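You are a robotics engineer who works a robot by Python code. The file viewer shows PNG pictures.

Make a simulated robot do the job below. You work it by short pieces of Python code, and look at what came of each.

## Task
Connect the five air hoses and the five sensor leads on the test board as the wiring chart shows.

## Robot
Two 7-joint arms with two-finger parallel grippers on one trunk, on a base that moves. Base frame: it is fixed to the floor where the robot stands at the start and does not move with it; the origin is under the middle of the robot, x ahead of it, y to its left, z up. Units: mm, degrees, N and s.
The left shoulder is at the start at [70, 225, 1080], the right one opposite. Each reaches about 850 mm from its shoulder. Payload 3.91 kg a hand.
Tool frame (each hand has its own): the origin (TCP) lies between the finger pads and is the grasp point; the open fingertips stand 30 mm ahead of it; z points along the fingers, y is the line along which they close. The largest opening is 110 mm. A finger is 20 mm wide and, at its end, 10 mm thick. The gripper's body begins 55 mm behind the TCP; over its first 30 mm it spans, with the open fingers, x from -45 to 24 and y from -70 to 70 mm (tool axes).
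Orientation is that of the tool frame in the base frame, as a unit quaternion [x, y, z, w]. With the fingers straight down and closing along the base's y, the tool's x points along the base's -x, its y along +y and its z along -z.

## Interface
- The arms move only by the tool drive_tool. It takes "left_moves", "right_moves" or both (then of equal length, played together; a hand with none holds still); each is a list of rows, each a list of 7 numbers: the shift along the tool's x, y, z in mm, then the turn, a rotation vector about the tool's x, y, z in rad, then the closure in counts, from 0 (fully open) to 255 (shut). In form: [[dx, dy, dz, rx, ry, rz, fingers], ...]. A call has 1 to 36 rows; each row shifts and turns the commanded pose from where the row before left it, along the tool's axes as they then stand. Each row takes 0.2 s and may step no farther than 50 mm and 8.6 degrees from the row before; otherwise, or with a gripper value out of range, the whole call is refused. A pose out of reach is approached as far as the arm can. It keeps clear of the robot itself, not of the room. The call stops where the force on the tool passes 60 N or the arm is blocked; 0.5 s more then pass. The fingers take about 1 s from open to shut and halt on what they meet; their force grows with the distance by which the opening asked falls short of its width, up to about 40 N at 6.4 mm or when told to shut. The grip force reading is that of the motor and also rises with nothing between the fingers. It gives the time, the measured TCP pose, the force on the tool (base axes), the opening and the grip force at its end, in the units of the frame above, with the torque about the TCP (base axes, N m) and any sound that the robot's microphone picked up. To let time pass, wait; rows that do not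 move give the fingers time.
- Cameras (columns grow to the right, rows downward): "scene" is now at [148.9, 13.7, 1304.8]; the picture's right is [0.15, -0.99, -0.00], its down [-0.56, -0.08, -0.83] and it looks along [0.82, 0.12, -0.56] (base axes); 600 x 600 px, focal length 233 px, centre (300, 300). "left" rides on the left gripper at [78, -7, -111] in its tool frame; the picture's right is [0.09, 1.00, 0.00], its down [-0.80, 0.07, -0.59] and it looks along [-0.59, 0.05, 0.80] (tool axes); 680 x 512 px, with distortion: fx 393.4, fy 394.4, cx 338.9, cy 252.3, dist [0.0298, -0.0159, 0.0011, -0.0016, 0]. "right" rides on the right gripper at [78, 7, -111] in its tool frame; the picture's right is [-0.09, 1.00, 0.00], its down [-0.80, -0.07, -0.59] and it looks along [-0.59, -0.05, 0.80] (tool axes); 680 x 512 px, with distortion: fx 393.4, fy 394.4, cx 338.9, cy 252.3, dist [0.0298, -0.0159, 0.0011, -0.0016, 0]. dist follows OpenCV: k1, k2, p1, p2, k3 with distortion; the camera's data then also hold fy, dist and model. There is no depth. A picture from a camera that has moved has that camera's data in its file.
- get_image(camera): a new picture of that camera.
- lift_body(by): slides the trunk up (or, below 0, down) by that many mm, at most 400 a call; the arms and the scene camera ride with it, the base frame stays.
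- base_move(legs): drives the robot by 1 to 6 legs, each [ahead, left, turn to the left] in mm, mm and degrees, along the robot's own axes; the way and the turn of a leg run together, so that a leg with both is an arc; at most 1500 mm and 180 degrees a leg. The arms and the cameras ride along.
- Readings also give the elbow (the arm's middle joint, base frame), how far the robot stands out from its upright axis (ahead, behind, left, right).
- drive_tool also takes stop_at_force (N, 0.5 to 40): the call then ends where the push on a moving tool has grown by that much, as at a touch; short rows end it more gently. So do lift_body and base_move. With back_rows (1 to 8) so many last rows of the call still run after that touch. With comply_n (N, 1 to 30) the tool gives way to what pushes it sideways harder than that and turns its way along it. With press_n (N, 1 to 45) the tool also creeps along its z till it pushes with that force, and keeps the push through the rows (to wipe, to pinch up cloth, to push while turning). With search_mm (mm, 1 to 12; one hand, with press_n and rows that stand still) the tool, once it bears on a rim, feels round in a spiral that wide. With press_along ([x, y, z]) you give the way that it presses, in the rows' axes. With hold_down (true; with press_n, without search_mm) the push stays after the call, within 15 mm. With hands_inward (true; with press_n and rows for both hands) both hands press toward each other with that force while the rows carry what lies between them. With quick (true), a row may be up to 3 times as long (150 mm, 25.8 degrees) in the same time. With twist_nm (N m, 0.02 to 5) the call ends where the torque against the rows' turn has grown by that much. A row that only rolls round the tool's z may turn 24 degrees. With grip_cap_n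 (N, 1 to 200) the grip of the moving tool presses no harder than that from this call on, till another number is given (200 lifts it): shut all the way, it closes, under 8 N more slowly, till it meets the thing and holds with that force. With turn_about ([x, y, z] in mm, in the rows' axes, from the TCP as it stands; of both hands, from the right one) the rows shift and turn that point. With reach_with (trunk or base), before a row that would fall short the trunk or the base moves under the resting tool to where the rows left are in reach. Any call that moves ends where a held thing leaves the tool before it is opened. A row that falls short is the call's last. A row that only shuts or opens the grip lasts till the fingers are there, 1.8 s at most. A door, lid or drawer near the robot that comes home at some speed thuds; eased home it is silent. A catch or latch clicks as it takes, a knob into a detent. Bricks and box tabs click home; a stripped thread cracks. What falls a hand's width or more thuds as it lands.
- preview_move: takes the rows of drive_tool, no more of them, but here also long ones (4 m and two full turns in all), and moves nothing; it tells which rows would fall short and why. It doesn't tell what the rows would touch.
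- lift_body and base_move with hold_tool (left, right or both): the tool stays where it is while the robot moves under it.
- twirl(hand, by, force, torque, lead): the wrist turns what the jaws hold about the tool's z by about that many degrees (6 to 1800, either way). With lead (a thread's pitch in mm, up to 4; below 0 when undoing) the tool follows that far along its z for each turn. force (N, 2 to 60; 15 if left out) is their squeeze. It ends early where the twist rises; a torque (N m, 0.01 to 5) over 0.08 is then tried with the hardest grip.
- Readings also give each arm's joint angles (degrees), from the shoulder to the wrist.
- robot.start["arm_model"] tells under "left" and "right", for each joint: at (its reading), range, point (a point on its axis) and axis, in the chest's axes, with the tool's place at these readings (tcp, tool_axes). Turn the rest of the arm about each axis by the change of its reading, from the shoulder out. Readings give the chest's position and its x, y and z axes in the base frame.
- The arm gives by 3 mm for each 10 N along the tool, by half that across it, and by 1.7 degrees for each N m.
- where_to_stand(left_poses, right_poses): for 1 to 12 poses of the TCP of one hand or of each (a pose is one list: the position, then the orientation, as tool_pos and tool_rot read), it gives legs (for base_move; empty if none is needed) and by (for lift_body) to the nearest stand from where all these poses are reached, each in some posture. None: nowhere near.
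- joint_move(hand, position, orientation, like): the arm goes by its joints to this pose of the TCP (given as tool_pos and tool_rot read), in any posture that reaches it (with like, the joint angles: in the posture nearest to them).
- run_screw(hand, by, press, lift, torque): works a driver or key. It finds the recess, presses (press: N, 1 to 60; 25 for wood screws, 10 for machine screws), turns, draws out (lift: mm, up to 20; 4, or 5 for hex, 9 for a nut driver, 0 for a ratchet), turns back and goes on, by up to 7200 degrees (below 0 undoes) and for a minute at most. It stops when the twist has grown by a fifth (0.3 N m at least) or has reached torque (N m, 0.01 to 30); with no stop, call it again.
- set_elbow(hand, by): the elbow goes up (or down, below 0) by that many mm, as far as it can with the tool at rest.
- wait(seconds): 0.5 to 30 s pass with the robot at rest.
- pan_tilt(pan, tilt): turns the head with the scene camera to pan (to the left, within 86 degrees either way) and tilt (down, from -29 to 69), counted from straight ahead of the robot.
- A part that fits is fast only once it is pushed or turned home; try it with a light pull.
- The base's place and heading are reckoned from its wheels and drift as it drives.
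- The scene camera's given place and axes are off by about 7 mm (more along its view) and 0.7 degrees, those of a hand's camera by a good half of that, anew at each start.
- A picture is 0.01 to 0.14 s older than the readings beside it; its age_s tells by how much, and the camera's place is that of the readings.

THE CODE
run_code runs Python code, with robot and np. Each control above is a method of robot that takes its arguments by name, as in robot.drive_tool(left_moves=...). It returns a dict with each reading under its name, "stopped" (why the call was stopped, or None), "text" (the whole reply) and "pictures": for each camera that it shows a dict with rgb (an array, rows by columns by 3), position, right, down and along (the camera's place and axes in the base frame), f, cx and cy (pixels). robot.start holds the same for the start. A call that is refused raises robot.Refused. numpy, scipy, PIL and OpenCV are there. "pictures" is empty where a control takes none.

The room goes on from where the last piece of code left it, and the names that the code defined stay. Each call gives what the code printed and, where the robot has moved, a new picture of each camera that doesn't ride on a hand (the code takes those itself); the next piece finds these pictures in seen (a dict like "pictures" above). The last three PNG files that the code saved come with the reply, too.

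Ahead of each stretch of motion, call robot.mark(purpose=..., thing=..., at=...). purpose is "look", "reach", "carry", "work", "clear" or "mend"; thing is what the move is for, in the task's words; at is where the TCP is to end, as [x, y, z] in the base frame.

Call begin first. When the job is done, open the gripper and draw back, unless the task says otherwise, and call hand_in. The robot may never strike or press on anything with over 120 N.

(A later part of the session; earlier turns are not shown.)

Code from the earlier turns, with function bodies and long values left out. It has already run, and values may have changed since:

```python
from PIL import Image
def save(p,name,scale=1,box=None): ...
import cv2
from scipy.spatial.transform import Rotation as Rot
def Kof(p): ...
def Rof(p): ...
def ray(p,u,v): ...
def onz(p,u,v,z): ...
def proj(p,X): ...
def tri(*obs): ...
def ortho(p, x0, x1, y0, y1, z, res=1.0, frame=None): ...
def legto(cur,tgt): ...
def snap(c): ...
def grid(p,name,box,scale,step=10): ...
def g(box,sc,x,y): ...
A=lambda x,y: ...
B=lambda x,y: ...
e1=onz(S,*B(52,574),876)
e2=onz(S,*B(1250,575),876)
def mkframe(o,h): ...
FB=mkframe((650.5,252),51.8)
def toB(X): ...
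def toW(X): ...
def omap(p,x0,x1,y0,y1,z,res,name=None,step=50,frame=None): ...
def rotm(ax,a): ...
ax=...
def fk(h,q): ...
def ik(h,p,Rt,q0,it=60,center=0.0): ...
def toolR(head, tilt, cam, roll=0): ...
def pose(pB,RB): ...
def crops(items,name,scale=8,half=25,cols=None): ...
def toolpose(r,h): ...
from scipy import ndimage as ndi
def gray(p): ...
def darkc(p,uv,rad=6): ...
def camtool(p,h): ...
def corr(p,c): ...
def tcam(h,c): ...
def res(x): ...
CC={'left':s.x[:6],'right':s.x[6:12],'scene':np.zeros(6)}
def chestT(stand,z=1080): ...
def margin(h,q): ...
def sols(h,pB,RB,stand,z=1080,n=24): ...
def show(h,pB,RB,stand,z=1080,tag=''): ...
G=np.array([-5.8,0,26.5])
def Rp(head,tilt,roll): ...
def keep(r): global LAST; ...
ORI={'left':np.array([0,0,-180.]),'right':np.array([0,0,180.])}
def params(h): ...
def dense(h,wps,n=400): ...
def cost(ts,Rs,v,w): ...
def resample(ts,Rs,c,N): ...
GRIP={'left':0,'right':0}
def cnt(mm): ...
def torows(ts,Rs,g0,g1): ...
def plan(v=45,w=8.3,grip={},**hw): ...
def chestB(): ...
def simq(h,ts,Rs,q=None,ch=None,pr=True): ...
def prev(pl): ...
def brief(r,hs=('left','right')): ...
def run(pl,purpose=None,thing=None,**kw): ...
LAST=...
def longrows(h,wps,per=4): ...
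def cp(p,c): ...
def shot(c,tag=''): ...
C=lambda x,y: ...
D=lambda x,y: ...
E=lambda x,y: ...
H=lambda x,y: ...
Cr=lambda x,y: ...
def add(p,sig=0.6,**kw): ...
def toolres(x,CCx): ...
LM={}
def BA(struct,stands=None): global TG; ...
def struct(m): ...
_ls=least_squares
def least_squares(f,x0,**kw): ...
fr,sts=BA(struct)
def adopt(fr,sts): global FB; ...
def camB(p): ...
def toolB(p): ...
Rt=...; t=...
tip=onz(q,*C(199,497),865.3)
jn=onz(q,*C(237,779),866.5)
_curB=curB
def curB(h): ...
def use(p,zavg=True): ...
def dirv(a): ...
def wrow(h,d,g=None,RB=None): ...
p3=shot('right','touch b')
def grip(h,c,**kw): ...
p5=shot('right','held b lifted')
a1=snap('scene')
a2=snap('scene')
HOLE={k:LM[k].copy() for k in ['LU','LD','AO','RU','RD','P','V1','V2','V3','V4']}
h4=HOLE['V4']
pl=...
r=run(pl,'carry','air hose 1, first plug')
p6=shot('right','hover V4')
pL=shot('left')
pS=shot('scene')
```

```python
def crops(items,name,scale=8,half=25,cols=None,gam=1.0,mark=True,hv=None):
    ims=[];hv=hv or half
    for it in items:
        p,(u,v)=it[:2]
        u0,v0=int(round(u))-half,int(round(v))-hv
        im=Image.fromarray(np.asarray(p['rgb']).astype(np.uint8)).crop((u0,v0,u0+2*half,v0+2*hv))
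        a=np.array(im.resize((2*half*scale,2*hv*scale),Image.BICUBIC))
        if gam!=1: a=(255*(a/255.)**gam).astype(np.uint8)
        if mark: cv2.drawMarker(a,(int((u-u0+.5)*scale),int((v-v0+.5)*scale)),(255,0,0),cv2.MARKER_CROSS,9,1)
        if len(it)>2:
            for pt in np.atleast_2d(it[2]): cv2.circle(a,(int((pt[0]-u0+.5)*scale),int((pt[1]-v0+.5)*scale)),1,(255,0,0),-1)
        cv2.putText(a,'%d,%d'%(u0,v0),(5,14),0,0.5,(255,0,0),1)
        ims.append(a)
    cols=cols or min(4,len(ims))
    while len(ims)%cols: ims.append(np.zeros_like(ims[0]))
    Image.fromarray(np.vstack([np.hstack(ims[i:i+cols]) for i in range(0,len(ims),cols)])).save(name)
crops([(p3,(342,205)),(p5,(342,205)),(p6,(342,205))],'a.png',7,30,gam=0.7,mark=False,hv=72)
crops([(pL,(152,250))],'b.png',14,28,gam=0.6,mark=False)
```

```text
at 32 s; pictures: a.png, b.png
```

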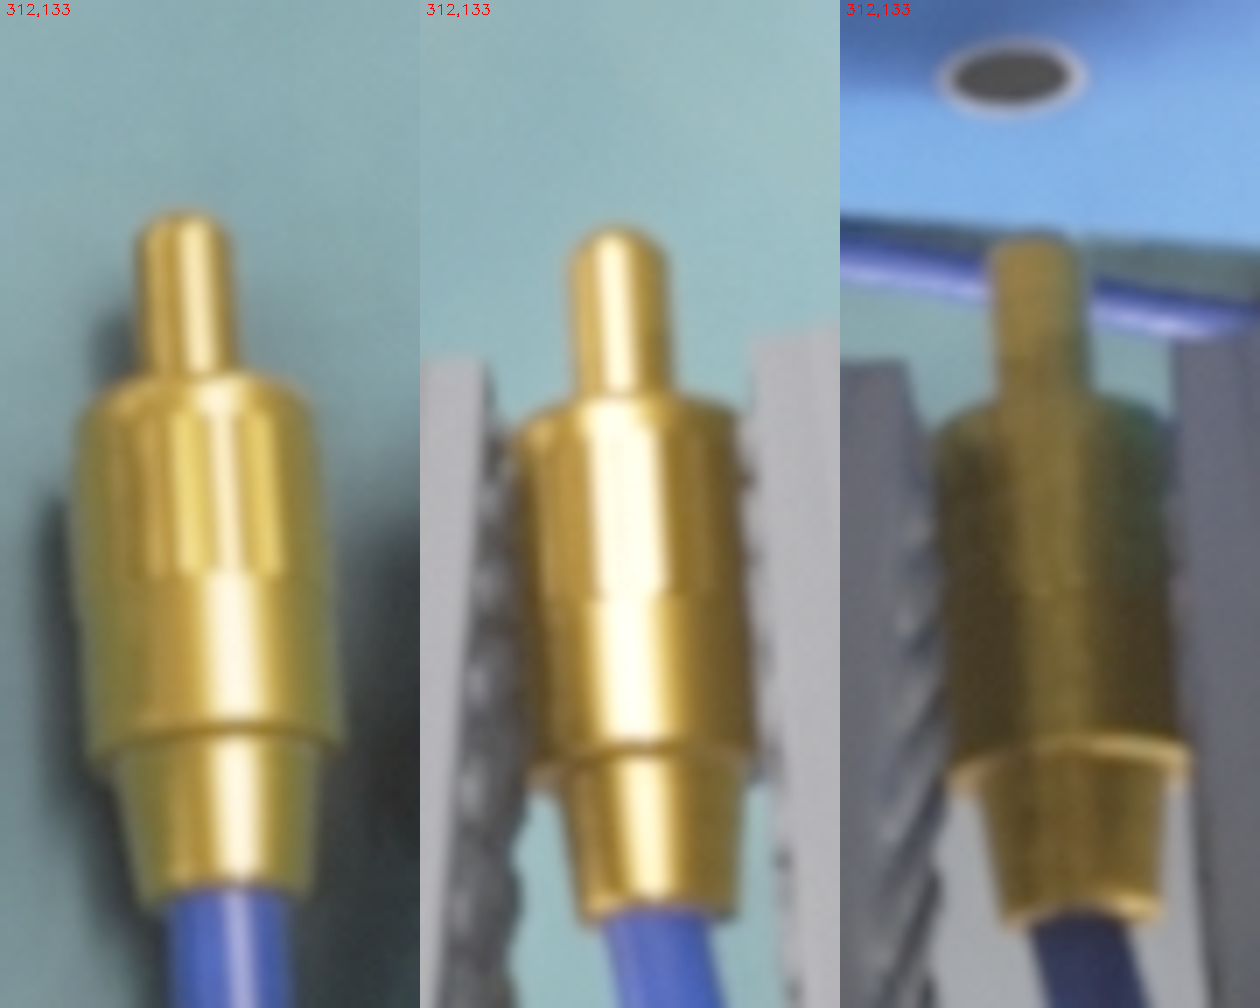

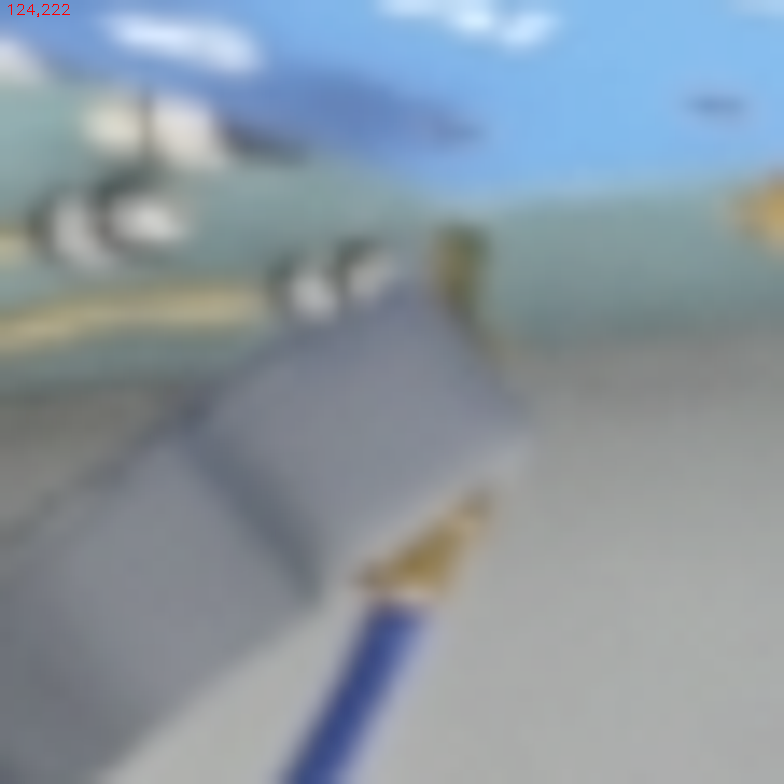

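```python
def patch(q,X,half=9,res=0.2):
    I=(np.eye(3),np.zeros(3))
    return ortho(q,X[0]-half,X[0]+half,X[1]-half,X[1]+half,X[2],res,I)
def findhole(q,X,r0=3.2,rng_=5,res=0.2):
    half=r0+2+rng_;a=patch(q,X,half,res).astype(np.float32).mean(2);a=np.log(a+20)
    n=int((r0+2)/res);yy,xx=np.mgrid[-n:n+1,-n:n+1];rr=np.hypot(xx,yy)*res
    din=(rr<r0-0.1)*1.0;ring=((rr>r0+0.2)&(rr<r0+1.4))*1.0
    k=(ring/ring.sum()-din/din.sum()).astype(np.float32)
    sc=cv2.matchTemplate(a,k,cv2.TM_CCORR);nc=cv2.matchTemplate(a,k,cv2.TM_CCOEFF_NORMED)
    i,j=np.unravel_index(np.argmax(nc*np.clip(sc,0,0.4)),sc.shape)
    m=np.clip(sc-0.85*sc[i,j],0,None);lab,_=ndi.label(m>0);m=m*(lab==lab[i,j])
    if m.sum()==0: return X,0,0
    ci,cj=ndi.center_of_mass(m)
    return np.array([X[0]+half-(ci+n)*res,X[1]+half-(cj+n)*res,X[2]]),float(sc[i,j]),float(nc[i,j])
HR={k:3.2 for k in HOLE}
def holes(p,names=None,rng_=5,q=None,pr=True):
    q=q or camB(p);out={}
    for n in names or HOLE:
        X=HOLE[n];c=(X-q['position'])@Rof(q).T
        if c[2]<50 or abs(c[0]/c[2])>1.1 or abs(c[1]/c[2])>1.1: continue
        uv=proj(q,X)
        if not(8<uv[0]<p['rgb'].shape[1]-8 and 6<uv[1]<(310 if p['cam']!='scene' else 590)): continue
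        Y,s,nc=findhole(q,X,HR[n],rng_)
        if pr: print(n,(Y-X)[:2].round(1),'%.2f %.2f'%(s,nc),end=' | ')
        if nc>0.45 and s>0.12: out[n]=proj(q,Y)
    if pr: print()
    return out
def register(p,obs,sp=1.0,sr=0.12,sig=0.35,pr=True):
    q0=camB(p);X=np.array([HOLE[n] if n in HOLE else LM[n] for n in obs]);uv=np.array(list(obs.values()))
    f=lambda n:np.r_[((np.atleast_2d(proj(corr(q0,n),X))-uv)/sig).ravel(),n[:3]/sp,n[3:]/sr]
    s=_ls(f,np.zeros(6),loss='soft_l1',f_scale=2);q=corr(q0,s.x)
    if pr: print('reg shift',(q['position']-q0['position']).round(2),s.x[3:].round(2),'res',(s.fun[:-6]*sig).round(1))
    return q
def toolfromcam(q,h):
    tc=tcam(h,CC[h]);Rt=Rof(q).T@Rof(tc);Rt=Rot.from_matrix(Rt).as_matrix();return q['position']-Rt@tc['position'],Rt
o6=holes(p6);q6=register(p6,o6)
oL=holes(pL);oL['V3']=g((124,222),14,718,104);oL['V4']=g((124,222),14,450,128);qL=register(pL,oL)
K6=lambda x,y:g((312,133),7,x-840,y);KL=lambda x,y:g((124,222),14,x,y)
tip,e1=tri((q6,*K6(1034,245)),(qL,*KL(460,232)));jn,e2=tri((q6,*K6(1082,922)),(qL,*KL(398,603)))
print(tip,e1,jn,e2,np.linalg.norm(tip-jn));ax=(tip-jn)/np.linalg.norm(tip-jn)
t,Rt=toolfromcam(q6,'right');print('tool',(tip-t)@Rt,(jn-t)@Rt,ax@Rt,np.degrees(np.arctan2((ax@Rt)[0],(ax@Rt)[2])),'G',t+Rt@G)
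a0=np.array([np.sin(np.radians(40)),0,np.cos(np.radians(40))]);print('expected tip',G+25.7*a0)
```

```text
P [-4.3  4.5] 0.17 0.24 | V1 [0.9 4.5] 0.00 0.06 | V2 [ 4.1 -1.9] 0.00 0.06 | V3 [ 1.6 -1.3] 0.00 0.19 | V4 [ 2.  -3.4] 0.04 0.23 | 
Traceback (most recent call last):
  File "code28", line 37, in <module>
    o6=holes(p6);q6=register(p6,o6)
                    ~~~~~~~~^^^^^^^
  File "code28", line 32, in register
    s=_ls(f,np.zeros(6),loss='soft_l1',f_scale=2);q=corr(q0,s.x)
  File "code28", line 31, in <lambda>
    f=lambda n:np.r_[((np.atleast_2d(proj(corr(q0,n),X))-uv)/sig).ravel(),n[:3]/sp,n[3:]/sr]
                                     ~~~~^^^^^^^^^^^^^^
  File "code2", line 20, in proj
    c=(X-np.array(p['position']))@Rof(p).T
       ~^~~~~~~~~~~~~~~~~~~~~~~~
ValueError: operands could not be broadcast together with shapes (1,0) (3,)
at 32 s; pictures: none, as the robot has not moved
```

```python
q=camB(p6);print(q['position'],[proj(q,HOLE[n]) for n in ['V4','V3','V2','V1']])
Image.fromarray(np.hstack([patch(q,HOLE[n],12,0.12) for n in ['V4','V3','V2','V1']])).save('a.png')
```

```text
[  36.35 -350.97 1013.53] [array([340.32, 132.57]), array([424.02, 141.05]), array([497.99, 148.36]), array([564.05, 154.92])]
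at 32 s; pictures: a.png
```

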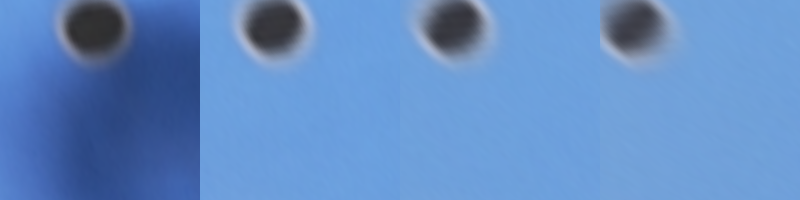

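```python
grid(p6,'a.png',(250,20,680,210),3,20);grid(pL,'b.png',(110,155,280,275),7,10)
```

```text
at 32 s; pictures: a.png, b.png
```

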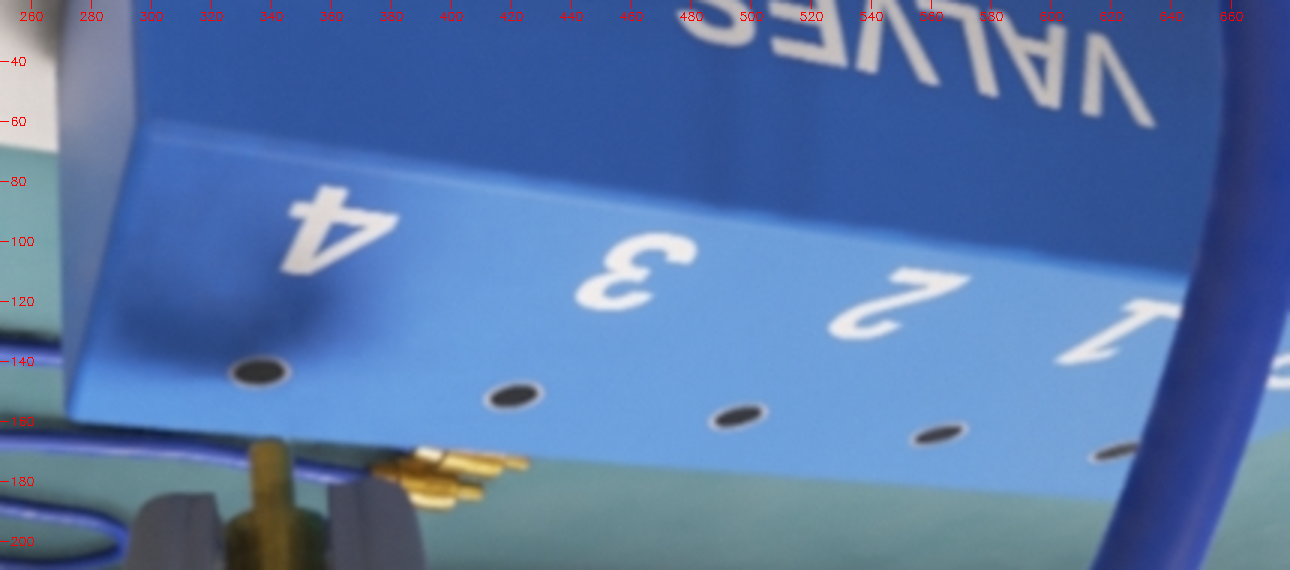

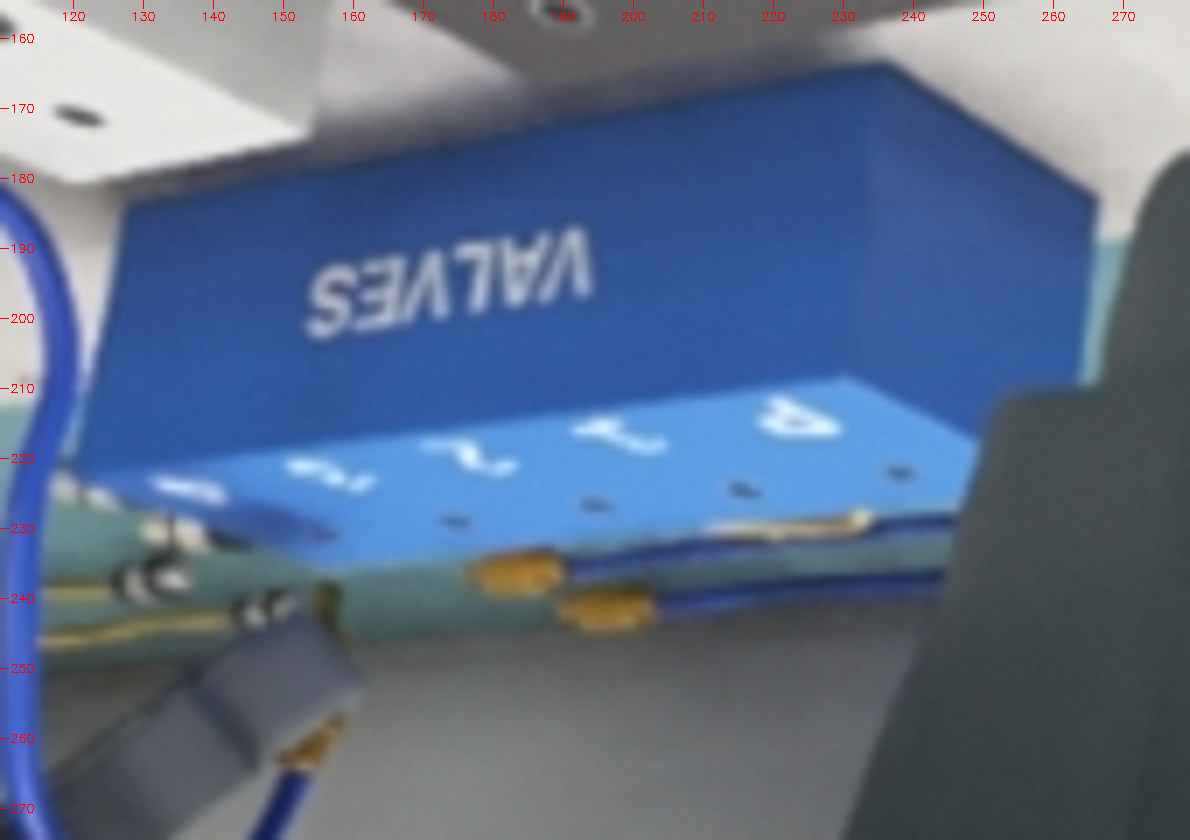

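```python
F6=lambda x,y:g((250,20),3,x,y);FL=lambda x,y:g((110,155),7,x,y)
add(p6,0.4,V4=F6(259,371.5),V3=F6(513,396),V2=F6(738,416),V1=F6(938,434.5));add(p6,1.2,mtfr=F6(138,120),mtbr=F6(66,418))
add(pL,0.4,P=FL(901,472),V1=FL(744,489),V2=FL(597,505),V3=FL(456,521),V4=FL(320,533),AO=FL(80,116));add(pL,mtfl=FL(845,375),mtfr=FL(76,472),mbfl=FL(885,61),mtbr=FL(327,573))
add(p6,0.8,tip1=K6(1034,245),jn1=K6(1082,922));add(pL,0.6,tip1=KL(460,232),jn1=KL(398,603))
_struct=struct
def struct(m):
    o=_struct(m);o+=[(m['mtbr'][0]-m['mtbl'][0])/.2,(m['mtbr'][1]-m['mtfr'][1])/.2,(m['mtbr'][2]-m['mtfr'][2])/.2];return o
fr,sts=BA(struct)
print(fr[0][1],np.degrees(np.arctan2(fr[0][0][1,0],fr[0][0][0,0])))
for k in LM: print(k,LM[k].round(1),end='; ')
```

```text
Traceback (most recent call last):
  File "code31", line 5, in <module>
    add(p6,0.8,tip1=K6(1034,245),jn1=K6(1082,922));add(pL,0.6,tip1=KL(460,232),jn1=KL(398,603))
                    ^^
NameError: name 'K6' is not defined
at 32 s; pictures: none, as the robot has not moved
```

```python
K6=lambda x,y:g((312,133),7,x-840,y);KL=lambda x,y:g((124,222),14,x,y)
add(p6,0.8,tip1=K6(1034,245),jn1=K6(1082,922));add(pL,0.6,tip1=KL(460,232),jn1=KL(398,603))
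_struct=struct
def struct(m):
    o=_struct(m);o+=[(m['mtbr'][0]-m['mtbl'][0])/.2,(m['mtbr'][1]-m['mtfr'][1])/.2,(m['mtbr'][2]-m['mtfr'][2])/.2];return o
fr,sts=BA(struct)
print(fr[0][1],np.degrees(np.arctan2(fr[0][0][1,0],fr[0][0][0,0])))
for k in LM: print(k,LM[k].round(1),end='; ')
```

```text
left None noise [ 0.4   1.41 -0.76  0.07 -0.02  0.02] rms 0.31 []
right pre b noise [ 0.61  1.2   0.12  0.06 -0.03 -0.04] rms 0.23 []
left park noise [-0.04  0.59  0.16  0.04 -0.05 -0.03] rms 0.47 []
scene None noise [ 0.01 -0.08  0.    0.01  0.    0.01] rms 0.29 []
right None noise [ 0.06 -1.07 -0.2  -0.09 -0.02  0.04] rms 0.24 []
right hover V4 noise [ 0.4  -2.86  0.03 -0.1  -0.01  0.04] rms 0.40 []
left  noise [ 0.13  0.33 -0.11  0.03  0.   -0.  ] rms 0.59 [('mtfr', array([-1.9,  1.3]))]
cost 60.95402233554028 {'left': array([ 1.3 ,  0.87, -1.76, -0.28, -0.2 ,  0.24]), 'right': array([-1.64, -2.29,  8.53, -0.06, -0.01,  0.08]), 'scene': array([ 0.37, -3.46,  0.63,  0.39,  0.04,  0.52])} [ 22.57 -62.55  25.08  45.7    9.48  29.53]
[649.3  259.57   0.  ] 52.52120245209044
AO [  56.9 -229.9  900.7]; L1fj [-91.4  25.9 863.3]; L1ft [-73.4  -9.4 865.9]; L1nj [-126.4    5.7  864.5]; L1nt [-108.2  -29.2  865.9]; L2fj [ -62.  -187.6  868.2]; L2ft [ -43.7 -154.8  865.7]; L2nt [ -79.1 -136.   866.3]; L3lt [ -22.7 -332.7  866. ]; L3rt [ -20.6 -371.8  865.9]; LD [  56.8 -122.7  900.7]; LU [ 56.8 -77.4 900.6]; P [ 172.2 -154.3  930.4]; RD [  56.9 -383.2  900.6]; RU [  56.7 -338.   900.6]; V1 [ 172.3 -192.4  930.5]; V2 [ 172.3 -230.5  930.4]; V3 [ 172.3 -268.5  930.5]; V4 [ 172.2 -306.6  930.5]; bfl [ 15.2 -52.7 871.9]; bfr [  15.3 -146.8  871.9]; bj [-203.4  -69.2  866.9]; bt [-205.7  -28.9  865.8]; c0 [  0.   -0.  871.8]; c1 [208.1  -0.  871.8]; cj [-164.8 -393.7  870.2]; ct [-148.1 -429.3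  865.8]; dj [-208.9 -412.1  868.7]; dt [-196.1 -449.8  866. ]; mbfl [ 130.3 -130.5  871.9]; mtbl [ 190.6 -130.5  930.3]; mtfl [ 130.2 -130.5  930.3]; mtfr [ 130.2 -330.2  930.2]; s0 [ 10.4 -10.1 871.1]; s1 [201.1 -10.  871.1]; s2 [ 201.1 -460.9  871. ]; s3 [  10.4 -460.9  871. ]; tbl [ 75.1 -52.6 900.6]; tbr [  75.1 -146.8  900.6]; tfl [ 15.2 -52.7 900.5]; tfr [  15.2 -146.7  900.5]; jn1 [ 174.2 -304.9  979.9]; mtbr [ 190.7 -330.2  930.2]; tip1 [ 173.6 -305.3  940.4];
at 32 s; pictures: none, as the robot has not moved
```

```python
adopt(fr,sts)
for k in HOLE: HOLE[k]=LM[k].copy()
_reg=register
def register(p,obs,sp=2.0,sr=0.15,**kw): return _reg(p,obs,sp,sr,**kw)
o6=holes(p6,rng_=9);q6=register(p6,o6);o6=holes(p6,q=q6);q6=register(p6,o6)
t,Rt=toolfromcam(q6,'right');tip,jn=LM['tip1'],LM['jn1'];ax=(tip-jn)/np.linalg.norm(tip-jn)
print('tool',(tip-t)@Rt,(jn-t)@Rt,ax@Rt,np.degrees(np.arctan2((ax@Rt)[0],(ax@Rt)[2])),'G',t+Rt@G,'camG',toolB(p6)[0]+toolB(p6)[1]@G,params('right'))
a0=np.array([np.sin(np.radians(40)),0,np.cos(np.radians(40))]);up0=np.array([a0[2],0,-a0[0]]);print('expected tip',G+25.7*a0)
tc=tcam('right',CC['right'])
for nm,uv in dict(tip=K6(1034,240),jn=K6(1082,922),rear=K6(1070,768)).items():
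    o,d=ray(tc,*uv)
    for hgt in (0,1.5,3):
        X=o+d*((G+hgt*up0-o)@up0)/(d@up0);print(nm,hgt,X,(X-G)@a0)
```

```text
P [7.3 7.7] 0.26 0.36 | V1 [6.6 6.1] 0.52 0.74 | V2 [6.6 4.6] 0.64 0.76 | V3 [6.4 3. ] 0.72 0.78 | V4 [6.5 1.6] 0.63 0.70 | 
reg shift [-1.08  0.16 -3.01] [-0.04  0.    0.01] res [-0.  -0.   0.  -0.1 -0.   0.1  0.  -0.1]
P [ 0.6 -0. ] 0.24 0.33 | V1 [0. 0.] 0.52 0.75 | V2 [0. 0.] 0.64 0.77 | V3 [-0.1 -0. ] 0.71 0.79 | V4 [ 0. -0.] 0.63 0.71 | 
reg shift [-1.06  0.16 -3.02] [-0.04 -0.    0.01] res [-0.  -0.   0.  -0.  -0.   0.1  0.  -0.1]
tool [ 8.26 -0.15 44.3 ] [-17.65   0.24  14.5 ] [ 0.66 -0.01  0.75] 41.00897564307272 G [ 172.99 -305.54  963.05] camG [ 174.09 -305.7   966.18] [ 173.51 -304.45  963.94   20.31   40.03  180.31]
expected tip [10.72  0.   46.19]
tip 0 [ 8.97 -0.23 44.11] 22.98562377337078
tip 1.5 [ 9.66 -0.18 42.59] 22.25843269622322
tip 3 [10.34 -0.12 41.07] 21.53124161907564
jn 0 [-16.65   0.14  13.57] -16.884619575317615
jn 1.5 [-15.71   0.19  12.36] -17.199740779866936
jn 3 [-14.76   0.25  11.15] -17.514861984416264
rear 0 [-11.13  -0.01  20.15] -8.294002808780574
rear 1.5 [-10.24   0.05  18.87] -8.697910387808932
rear 3 [-9.35  0.11 17.6 ] -9.101817966837297
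at 32 s; pictures: none, as the robot has not moved
```

```python
TIP=np.array([8.5,-0.2,44.2])
tipB=t+Rt@TIP;dl=HOLE['V4']-tipB;print(dl)
rows=[wrow('right',[dl[0],dl[1],-4],RB=Rt),wrow('right',[0,0,dl[2]+4+2.5],RB=Rt)]+[wrow('right',[0,0,-1.5],RB=Rt) for i in range(11)]
robot.mark(purpose='work',thing='air hose 1 into valve port 4',at=list(map(float,toW(t+dl+[0,0,-10.7]))))
r=keep(robot.drive_tool(right_moves=rows,stop_at_force=10));brief(r,['right'])
p7=shot('right','in V4');q7=register(p7,holes(p7,['V3','V2','V1'],rng_=8));t7,R7=toolfromcam(q7,'right');print(t7+R7@TIP-HOLE['V4'])
crops([(p7,(342,205))],'a.png',5,50,gam=0.7,mark=False,hv=72)
```

```text
[-1.21 -1.11 -9.85]
t 35.8 stopped stopped in row 13 (right hand): the force on the tool changed by as much as was asked; the commanded pose now lies on the row's line, as far along as the tool got right joints allow a turn about the tool's z of: [190.0, -320.0] stopped in row 13 (right hand): the force on the tool changed by as much as was asked; the commanded pose now lies on the row's line, as far along as the tool got
  right G [ 171.7 -307.   946.9   20.6   40.4  180.6] F [-0.9  1.1  2.3] w 12.6 gf 39.6 q [103  13 -97  58 -56  -4 116] elb [-229. -564. 1149.]
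V3 [4.7 3.2] 0.58 0.76 | V2 [4.9 4.7] 0.50 0.74 | V1 [4.8 6. ] 0.41 0.73 | 
reg shift [ 0.1  -0.29 -2.08] [-0.03  0.02  0.02] res [ 0.   0.  -0.  -0.1 -0.   0. ]
[-0.51 -0.35 -6.85]
at 36 s; pictures: scene, a.png
```

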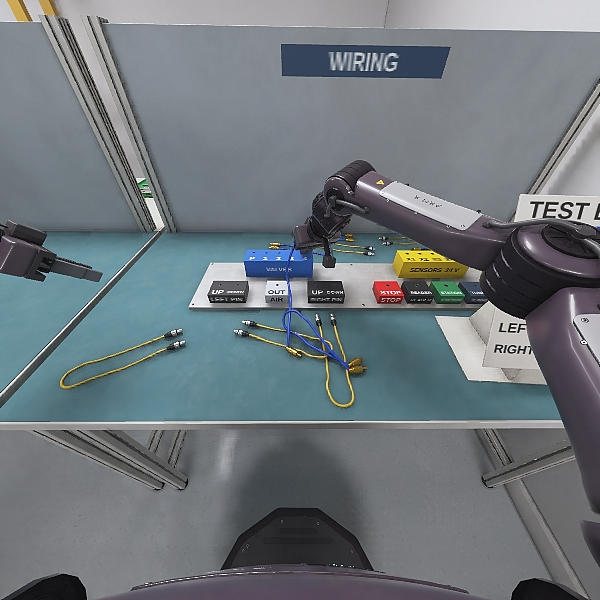

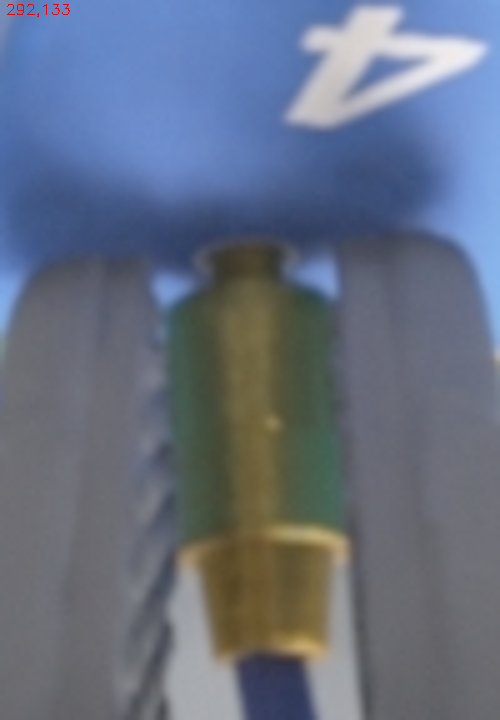

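```python
rows=[wrow('right',[0.4 if i==0 else 0,0.3 if i==0 else 0,-1.5],RB=R7) for i in range(9)]
r=keep(robot.drive_tool(right_moves=rows,stop_at_force=28));brief(r,['right'])
p8=shot('right','home V4');q8=register(p8,holes(p8,['V3','V2','V1'],rng_=8));t8,R8=toolfromcam(q8,'right');print(t8+R8@TIP-HOLE['V4'])
crops([(p8,(342,205))],'a.png',5,50,gam=0.7,mark=False,hv=72)
```

```text
t 37.9 stopped None right joints allow a turn about the tool's z of: [180.0, -320.0]
  right G [ 170.8 -305.9  944.6   20.    40.8  180. ] F [ 0.6 -1.2 18.2] w 12.6 gf 40.2 q [103  13 -97  58 -56  -5 116] elb [-230. -563. 1146.]
V3 [4.4 2.6] 0.54 0.76 | V2 [4.5 3.7] 0.46 0.74 | V1 [4.3 4.7] 0.37 0.72 | 
reg shift [-0.38 -0.21 -1.62] [-0.02  0.01 -0.01] res [-0.  -0.   0.1 -0.1 -0.   0.1]
[-0.27 -0.21 -9.22]
at 38 s; pictures: scene, a.png
```

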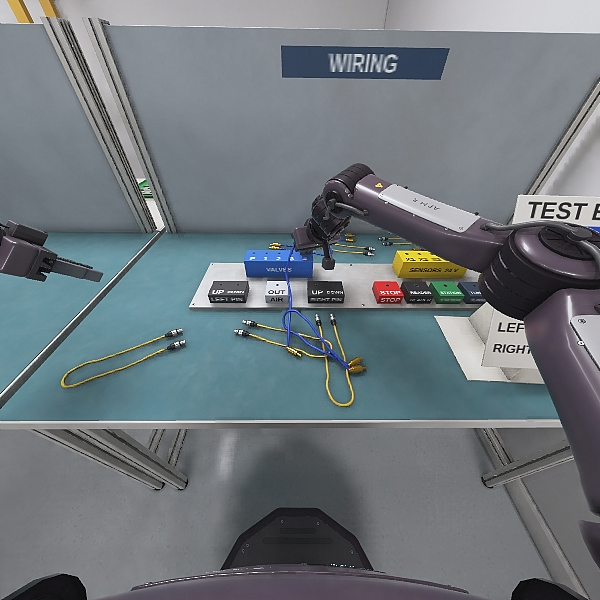

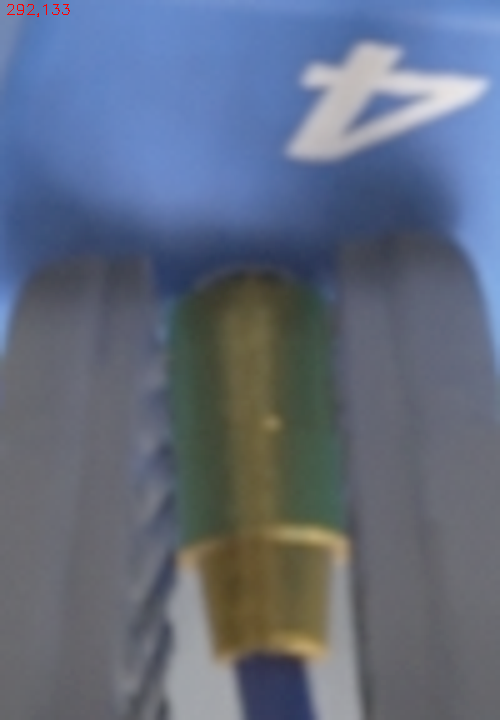

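```python
print(r['text'])
def lever(r,h):
    t,Rt=_curB(h);F=np.array(r[h+'_ft_force'])@FB[0];M=np.array(r[h+'_wrist_torque'])@FB[0]*1000
    Ft=F@Rt;Mt=M@Rt
    return 'F',F.round(1),'M_tool',Mt.round(0),'plug',np.cross(TIP,Ft).round(0),'finger',np.cross([9.5,0,29.5],Ft).round(0)
print(lever(r,'right'))
```

```text
clock: 37.9
left_tool_pos: [502.1, 269.2, 1046.8]
left_tool_rot: [-0.18, 0.922, 0.063, 0.337]
left_ft_force: [1.3, -0.3, 0.4]
left_wrist_torque: [0.03, 0.0, -0.01]
left_width: 28.7
left_gripper_force: 0.0
left_joint angles: [149.7, 86.3, -119.2, 100.4, -79.7, 18.7, 80.8]
left_elbow: [169.2, 21.5, 1109.7]
right_tool_pos: [989.4, 188.3, 960.9]
right_tool_rot: [-0.554, 0.756, 0.206, 0.281]
right_ft_force: [1.3, -0.3, 18.2]
right_wrist_torque: [0.1, -0.16, -0.07]
right_width: 12.6
right_gripper_force: 40.2
right_joint angles: [102.9, 12.6, -97.3, 57.9, -55.9, -4.8, 116.4]
right_elbow: [956.4, -265.2, 1146.4]
right joints allow a turn about the tool's z of: [180.0, -320.0]
trunk travel left (down, up): [-577.0, 363.0]
robot x, y, heading: [518.3, -377.8, 51.8]
stands out: [766.0, 265.0, 584.0, 342.0]
chest position: [520.6, -376.3, 1081.7]
chest axes: [[0.6189, 0.7855, -0.0016], [-0.7855, 0.6189, -0.0017], [-0.0004, 0.0023, 1.0]]
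head pan, tilt: [0.0, 41.9]
('F', array([ 0.6, -1.2, 18.2]), 'M_tool', array([ 138., -144.,  -27.]), 'plug', array([  61., -412.,  -14.]), 'finger', array([  39., -223.,  -13.]))
at 38 s; pictures: none, as the robot has not moved
```

```python
robot.mark(purpose='mend',thing='air hose 1 into valve port 4',at=LAST['right_tool_pos'])
RB=R8
rows=[wrow('right',[0,0,5.5],RB=RB),wrow('right',[0,0,5.5],RB=RB),wrow('right',[0,0,0],cnt(19),RB),wrow('right',[0,0,0],cnt(19),RB),wrow('right',[0,0,5],cnt(19),RB),wrow('right',[0,0,0],cnt(19),RB)]
r=keep(robot.drive_tool(right_moves=rows));GRIP['right']=cnt(19);brief(r,['right'])
p9=shot('right','regrip V4');q9=register(p9,holes(p9,['V3','V2','V1'],rng_=8));t9,R9=toolfromcam(q9,'right');print(t9+R9@G-HOLE['V4'])
crops([(p9,(342,205))],'a.png',5,50,gam=0.7,mark=False,hv=72)
```

```text
t 39.7 stopped None right joints allow a turn about the tool's z of: [190.0, -320.0]
  right G [ 172.  -304.3  948.3   20.2   40.   180.1] F [ 0.7  0.8 -0.4] w 19.5 gf 0.0 q [103  12 -97  57 -57  -4 116] elb [-228. -562. 1149.]
V3 [7.3 3.8] 0.59 0.76 | V2 [7.2 5.7] 0.50 0.73 | V1 [6.8 7.4] 0.42 0.73 | 
reg shift [-0.12  0.61 -3.31] [-0.02  0.03 -0.06] res [ 0.1 -0.1 -0.  -0.  -0.1  0.2]
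[-0.24 -0.32 17.34]
at 40 s; pictures: scene, a.png
```

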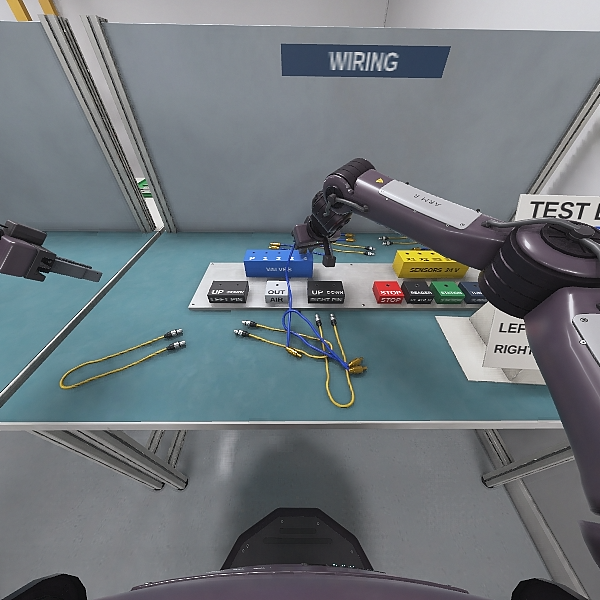

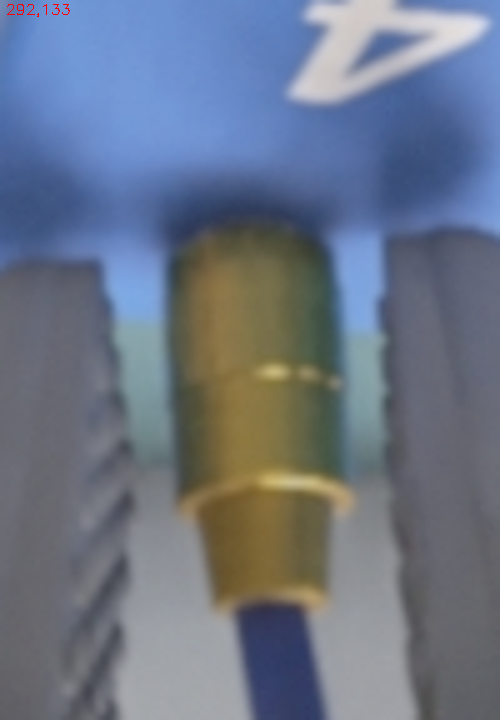

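```python
robot.mark(purpose='work',thing='air hose 1 into valve port 4',at=LAST['right_tool_pos'])
r=grip('right',255)
rows=[wrow('right',[0,0,-2],RB=R9) for i in range(9)]
r=keep(robot.drive_tool(right_moves=rows,stop_at_force=28));brief(r,['right']);print(lever(r,'right'))
p8=shot('right','home V4');q8=register(p8,holes(p8,['V3','V2','V1'],rng_=9));t8,R8=toolfromcam(q8,'right');print(t8+R8@G-HOLE['V4'])
crops([(p8,(342,205))],'a.png',5,50,gam=0.7,mark=False,hv=72)
```

```text
t 40.4 stopped None right joints allow a turn about the tool's z of: [190.0, -320.0]
  right G [ 172.4 -304.1  948.5   20.    39.9  180. ] F [-0.6 -0.5 -0.2] w 12.5 gf 39.8 q [104  12 -97  57 -57  -4 116] elb [-226. -562. 1149.]
t 42.4 stopped None right joints allow a turn about the tool's z of: [180.0, -320.0] heard: snap
  right G [ 170.9 -306.   946.2   20.3   41.4  180.2] F [ 0.3 -2.7 21.3] w 12.5 gf 40.0 q [102  13 -97  58 -56  -6 116] elb [-231. -563. 1142.]
('F', array([ 0.3, -2.7, 21.3]), 'M_tool', array([  76., -328.,  -28.]), 'plug', array([ 117., -461.,  -25.]), 'finger', array([  76., -245.,  -24.]))
V3 [3.1 1. ] 0.54 0.76 | V2 [3.3 2.1] 0.47 0.73 | V1 [3.2 3. ] 0.38 0.72 | 
reg shift [ 0.3   1.   -1.37] [-0.02  0.01  0.01] res [ 0.   0.   0.  -0.1 -0.1  0. ]
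[-0.78 -0.26 15.21]
at 42 s; pictures: scene, a.png
```

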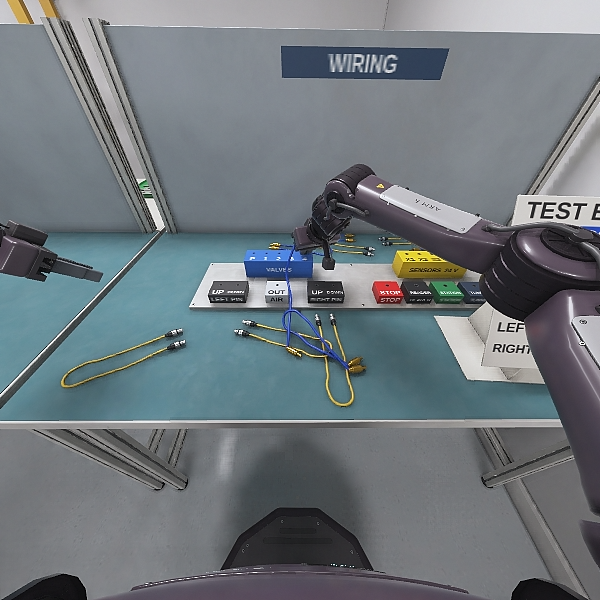

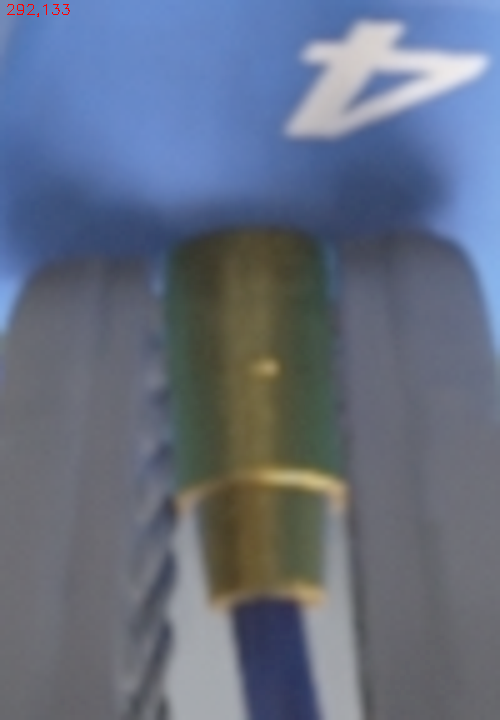

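```python
rows=[wrow('right',[0,0,8],RB=R9),wrow('right',[0,0,8],RB=R9),wrow('right',[0,0,4],RB=R9),wrow('right',[0,0,2.5],RB=R9)]
r=keep(robot.drive_tool(right_moves=rows));brief(r,['right'])
p8=shot('right','pull V4');q8=register(p8,holes(p8,['V3','V2','V1'],rng_=9));t8,R8=toolfromcam(q8,'right');print(t8+R8@G-HOLE['V4'])
pS=shot('scene');omap(pS,-300,100,-520,-50,866,0.45,'a.png')
```

```text
t 43.7 stopped None right joints allow a turn about the tool's z of: [190.0, -320.0]
  right G [ 170.5 -305.7  950.2   20.3   39.6  180.2] F [  0.6  -0.1 -10. ] w 12.5 gf 40.5 q [103  12 -96  56 -58  -4 115] elb [-228. -559. 1150.]
V3 [5. 3.] 0.61 0.77 | V2 [5.2 4.4] 0.55 0.75 | V1 [5.3 5.7] 0.45 0.74 | 
reg shift [-0.58 -0.38 -2.03] [-0.04 -0.    0.05] res [ 0.   0.1 -0.1 -0.1  0.  -0. ]
[ 0.05  0.01 18.91]
at 44 s; pictures: scene, a.png
```

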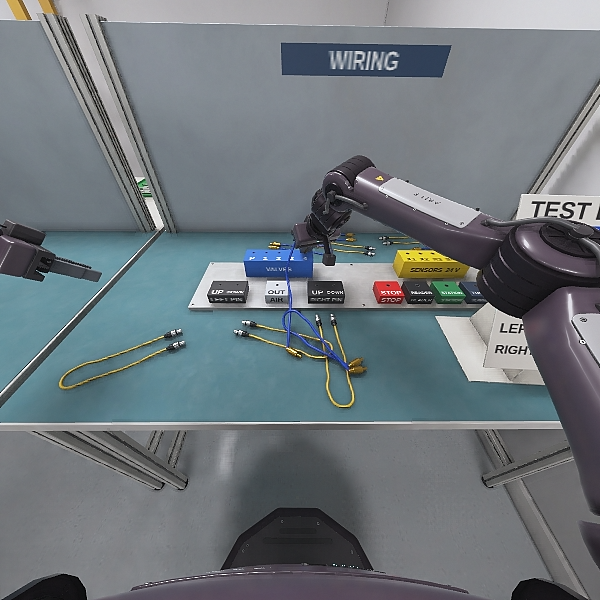

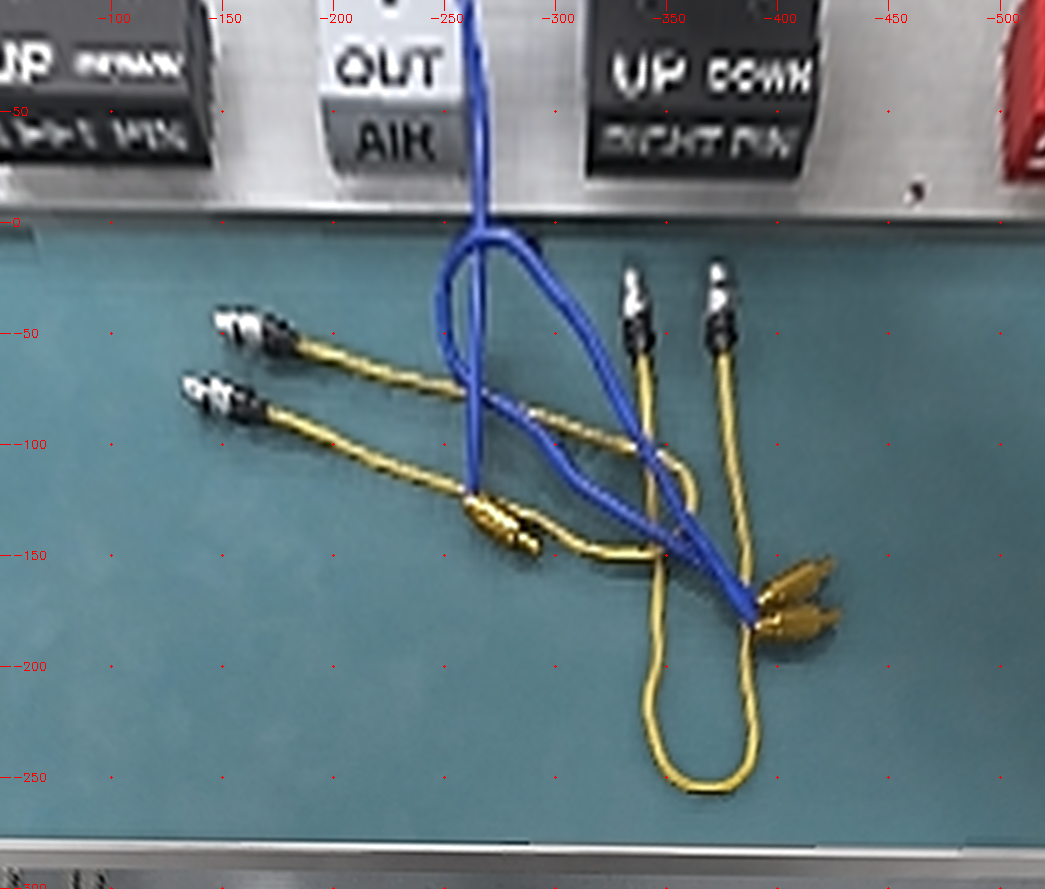

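```python
crops([(p8,(342,205))],'a.png',4,50,gam=0.7,mark=False,hv=72)
print(chestB())
st=(-577,-282,-0.7)
for z in (1080,1230):
    print('Z',z)
    for h in ('left','right'):
        show(h,np.array([-132,-272,866])-Rp(-128,50,0)@G,Rp(-128,50,0),st,z,tag='a grasp')
    show('left',np.array([-180,-403,866])-Rp(-85,50,0)@G,Rp(-85,50,0),st,z,tag='d grasp')
```

```text
(array([[ 1.  ,  0.01,  0.01],
       [-0.01,  1.  ,  0.  ],
       [-0.01, -0.  ,  1.  ]]), array([-578.41, -284.09, 1082.2 ]))
Z 1080
a grasp left 1
     [ 111.   31. -124.   90.  -33.   62. -135.] elbow [-254.   78. 1167.] m 23
a grasp right 0
d grasp left 1
     [ 74.  34. -77. 117. -49.  -5. -99.] elbow [-256.   92. 1014.] m 27
Z 1230
a grasp left 1
     [  86.   26. -115.   75.  -47.   51. -158.] elbow [-230.   53. 1205.] m 14
a grasp right 0
d grasp left 2
     [  72.   32. -104.  107.  -23.   -5. -113.] elbow [-255.   81. 1147.] m 37
     [  32.   25.  -54.  103.  -55.  -20. -137.] elbow [-349.   55. 1001.] m 29
at 44 s; pictures: a.png
```

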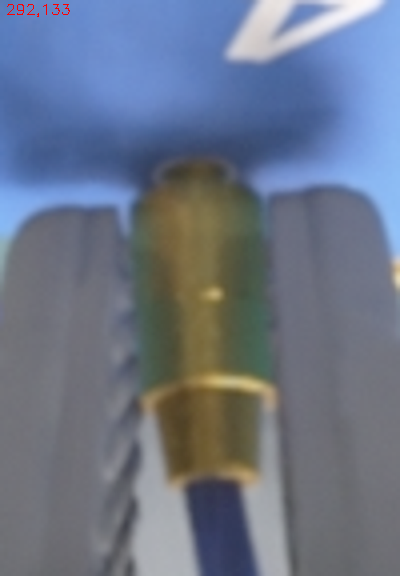

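```python
def depth(h,hole,others,tag='',rng_=9):
    p=shot(h,tag);q=register(p,holes(p,others,rng_=rng_,pr=False),pr=False);t,Rt=toolfromcam(q,h);print('G-hole',t+Rt@G-HOLE[hole]);return p,t,Rt
robot.mark(purpose='work',thing='air hose 1 into valve port 4',at=LAST['right_tool_pos'])
r=keep(robot.drive_tool(right_moves=[wrow('right',[0,0,-4.5],RB=R9),wrow('right',[0,0,-4.5],RB=R9)]));brief(r,['right'])
pa,_,_=depth('right','V4',['V3','V2','V1'])
crops([(pa,(342,205))],'a.png',4,50,gam=0.7,mark=False,hv=72)
```

```text
t 44.5 stopped None right joints allow a turn about the tool's z of: [190.0, -320.0]
  right G [ 170.6 -306.1  951.8   19.9   40.6  180. ] F [-0.4 -1.8  7.9] w 12.5 gf 40.4 q [103  13 -96  58 -57  -5 115] elb [-232. -564. 1145.]
G-hole [-0.59 -0.21 20.8 ]
at 44 s; pictures: scene, a.png
```

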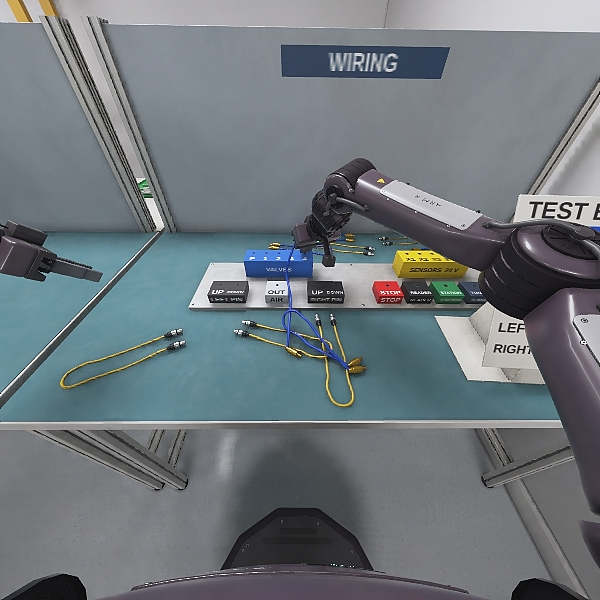

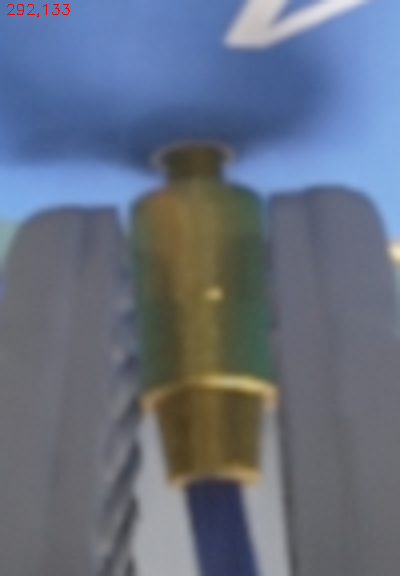

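```python
robot.mark(purpose='mend',thing='air hose 1 into valve port 4',at=LAST['right_tool_pos'])
r=keep(robot.drive_tool(right_moves=[wrow('right',[0.1,0,-2.7],RB=R9) for i in range(6)],stop_at_force=22));brief(r,['right'])
pa,_,_=depth('right','V4',['V3','V2','V1'])
crops([(pa,(342,205))],'a.png',4,50,gam=0.7,mark=False,hv=72)
```

```text
t 45.9 stopped None right joints allow a turn about the tool's z of: [180.0, -320.0]
  right G [ 172.  -305.4  946.6   20.1   41.6  180.2] F [-2.9 -2.5 22.8] w 12.5 gf 39.7 q [102  13 -96  58 -56  -6 115] elb [-226. -564. 1137.]
G-hole [-0.9  -0.28 15.25]
at 46 s; pictures: scene, a.png
```

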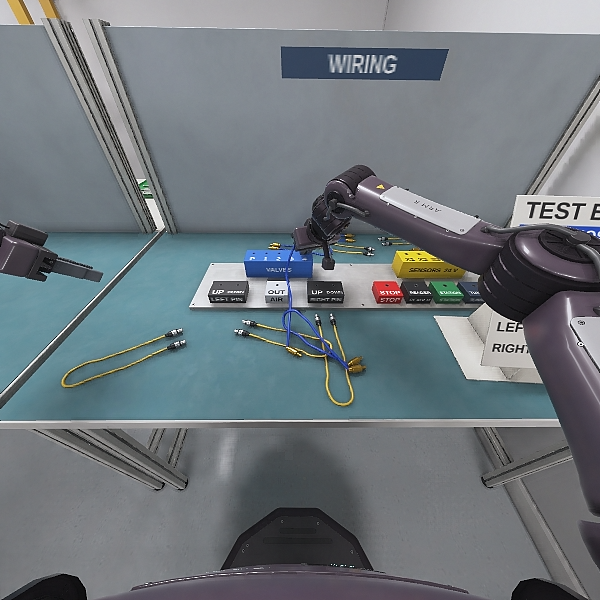

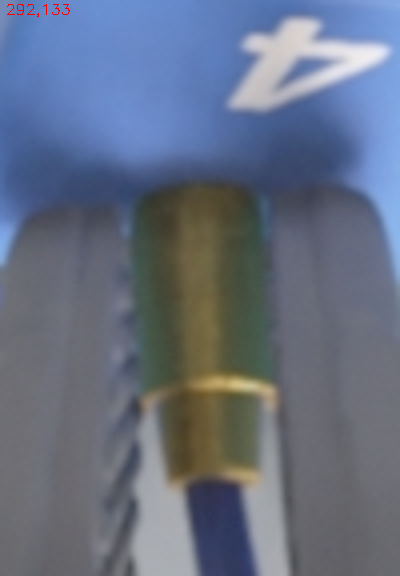

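```python
def release(h,op=24,back=32,up=8,F=None,mm_per_n=0.55,thing=''):
    t,RB=_curB(h);F=(np.array(LAST[h+'_ft_force'])@FB[0])[2] if F is None else F
    un=max(0,(F-2)*mm_per_n);hd=dirv(params(h)[3]);c=cnt(op)
    rows=[wrow(h,[0,0,un/2],RB=RB),wrow(h,[0,0,un/2],c,RB),wrow(h,[0,0,0],c,RB),wrow(h,[0,0,0],c,RB),wrow(h,[0,0,1],c,RB)]
    rows+=[wrow(h,-hd*back*f+[0,0,up*f],c,RB) for f in (0.4,0.6)]
    robot.mark(purpose='clear',thing=thing,at=list(map(float,toW(t-hd*back+[0,0,up]))))
    r=keep(robot.drive_tool(**{h+'_moves':rows}));GRIP[h]=c;brief(r,[h]);return r
r=release('right',back=40,up=14,thing='air hose 1, first plug')
pa=shot('right','V4 done');save(pa,'a.png',1)
GRIP['left']=cnt(28)
pl=plan(left=[[-135,-120,1030,-50,45,-100],[-176,-385,935,-80,50,0]],right=[[85,-365,1010,20,40,180],[90,-430,1070,15,40,180]])
prev(pl)
for h in pl: lg=simq(h,pl[h]['ts'],pl[h]['Rs'])
```

```text
t 47.8 stopped None right joints allow a turn about the tool's z of: [200.0, -320.0]
  right G [ 135.4 -317.4  957.3   20.4   40.1  180.5] F [-0.5 -1.4 -0.5] w 24.4 gf 0.1 q [104  20 -94  71 -60  -8 121] elb [-237. -602. 1154.]
28 rows; every row is in reach
  left 0 [ 147.   86. -116.  100.  -80.   19.   80.] e0 elb [-478.  237. 1108.] wr [-186.  188. 1192.]
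  left 5 [ 137.   88. -104.  115.  -76.   20.   59.] e0 elb [-484.  238. 1098.] wr [-211.  115. 1188.]
  left 10 [130.  85. -97. 127. -68.  21.  36.] e0 elb [-469.  236. 1110.] wr [-227.   37. 1184.]
  left 15 [125.  75. -94. 132. -58.  19.  11.] e0 elb [-428.  223. 1134.] wr [-230.  -39. 1177.]
  left 20 [117.  62. -93. 133. -48.  12. -20.] e0 elb [-368.  194. 1152.] wr [-225. -114. 1149.]
  left 25 [109.  47. -96. 128. -40.   6. -58.] e0 elb [-302.  143. 1152.] wr [-214. -189. 1104.]
  left 28 [106.  39. -98. 123. -35.   4. -79.] e0 elb [-272.  111. 1144.] wr [-204. -225. 1079.]
  right 0 [104.  19. -94.  69. -60.  -8. 120.] e0 elb [-237. -594. 1150.] wr [   0. -367. 1119.]
  right 5 [104.  24. -91.  76. -64. -10. 122.] e0 elb [-245. -616. 1152.] wr [ -22. -380. 1134.]
  right 10 [106.  28. -89.  82. -67.  -9. 123.] e0 elb [-256. -638. 1159.] wr [ -42. -397. 1153.]
  right 15 [109.  31. -89.  84. -69.  -7. 123.] e0 elb [-267. -653. 1169.] wr [ -50. -418. 1176.]
  right 20 [112.  33. -89.  84. -71.  -4. 123.] e0 elb [-277. -662. 1181.] wr [ -51. -438. 1199.]
  right 25 [116.  35. -91.  82. -72.  -2. 123.] e0 elb [-286. -667. 1194.] wr [ -50. -458. 1221.]
  right 28 [117.  35. -92.  81. -73.  -1. 123.] e0 elb [-290. -668. 1201.] wr [ -49. -467. 1232.]
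at 48 s; pictures: scene, a.png
```

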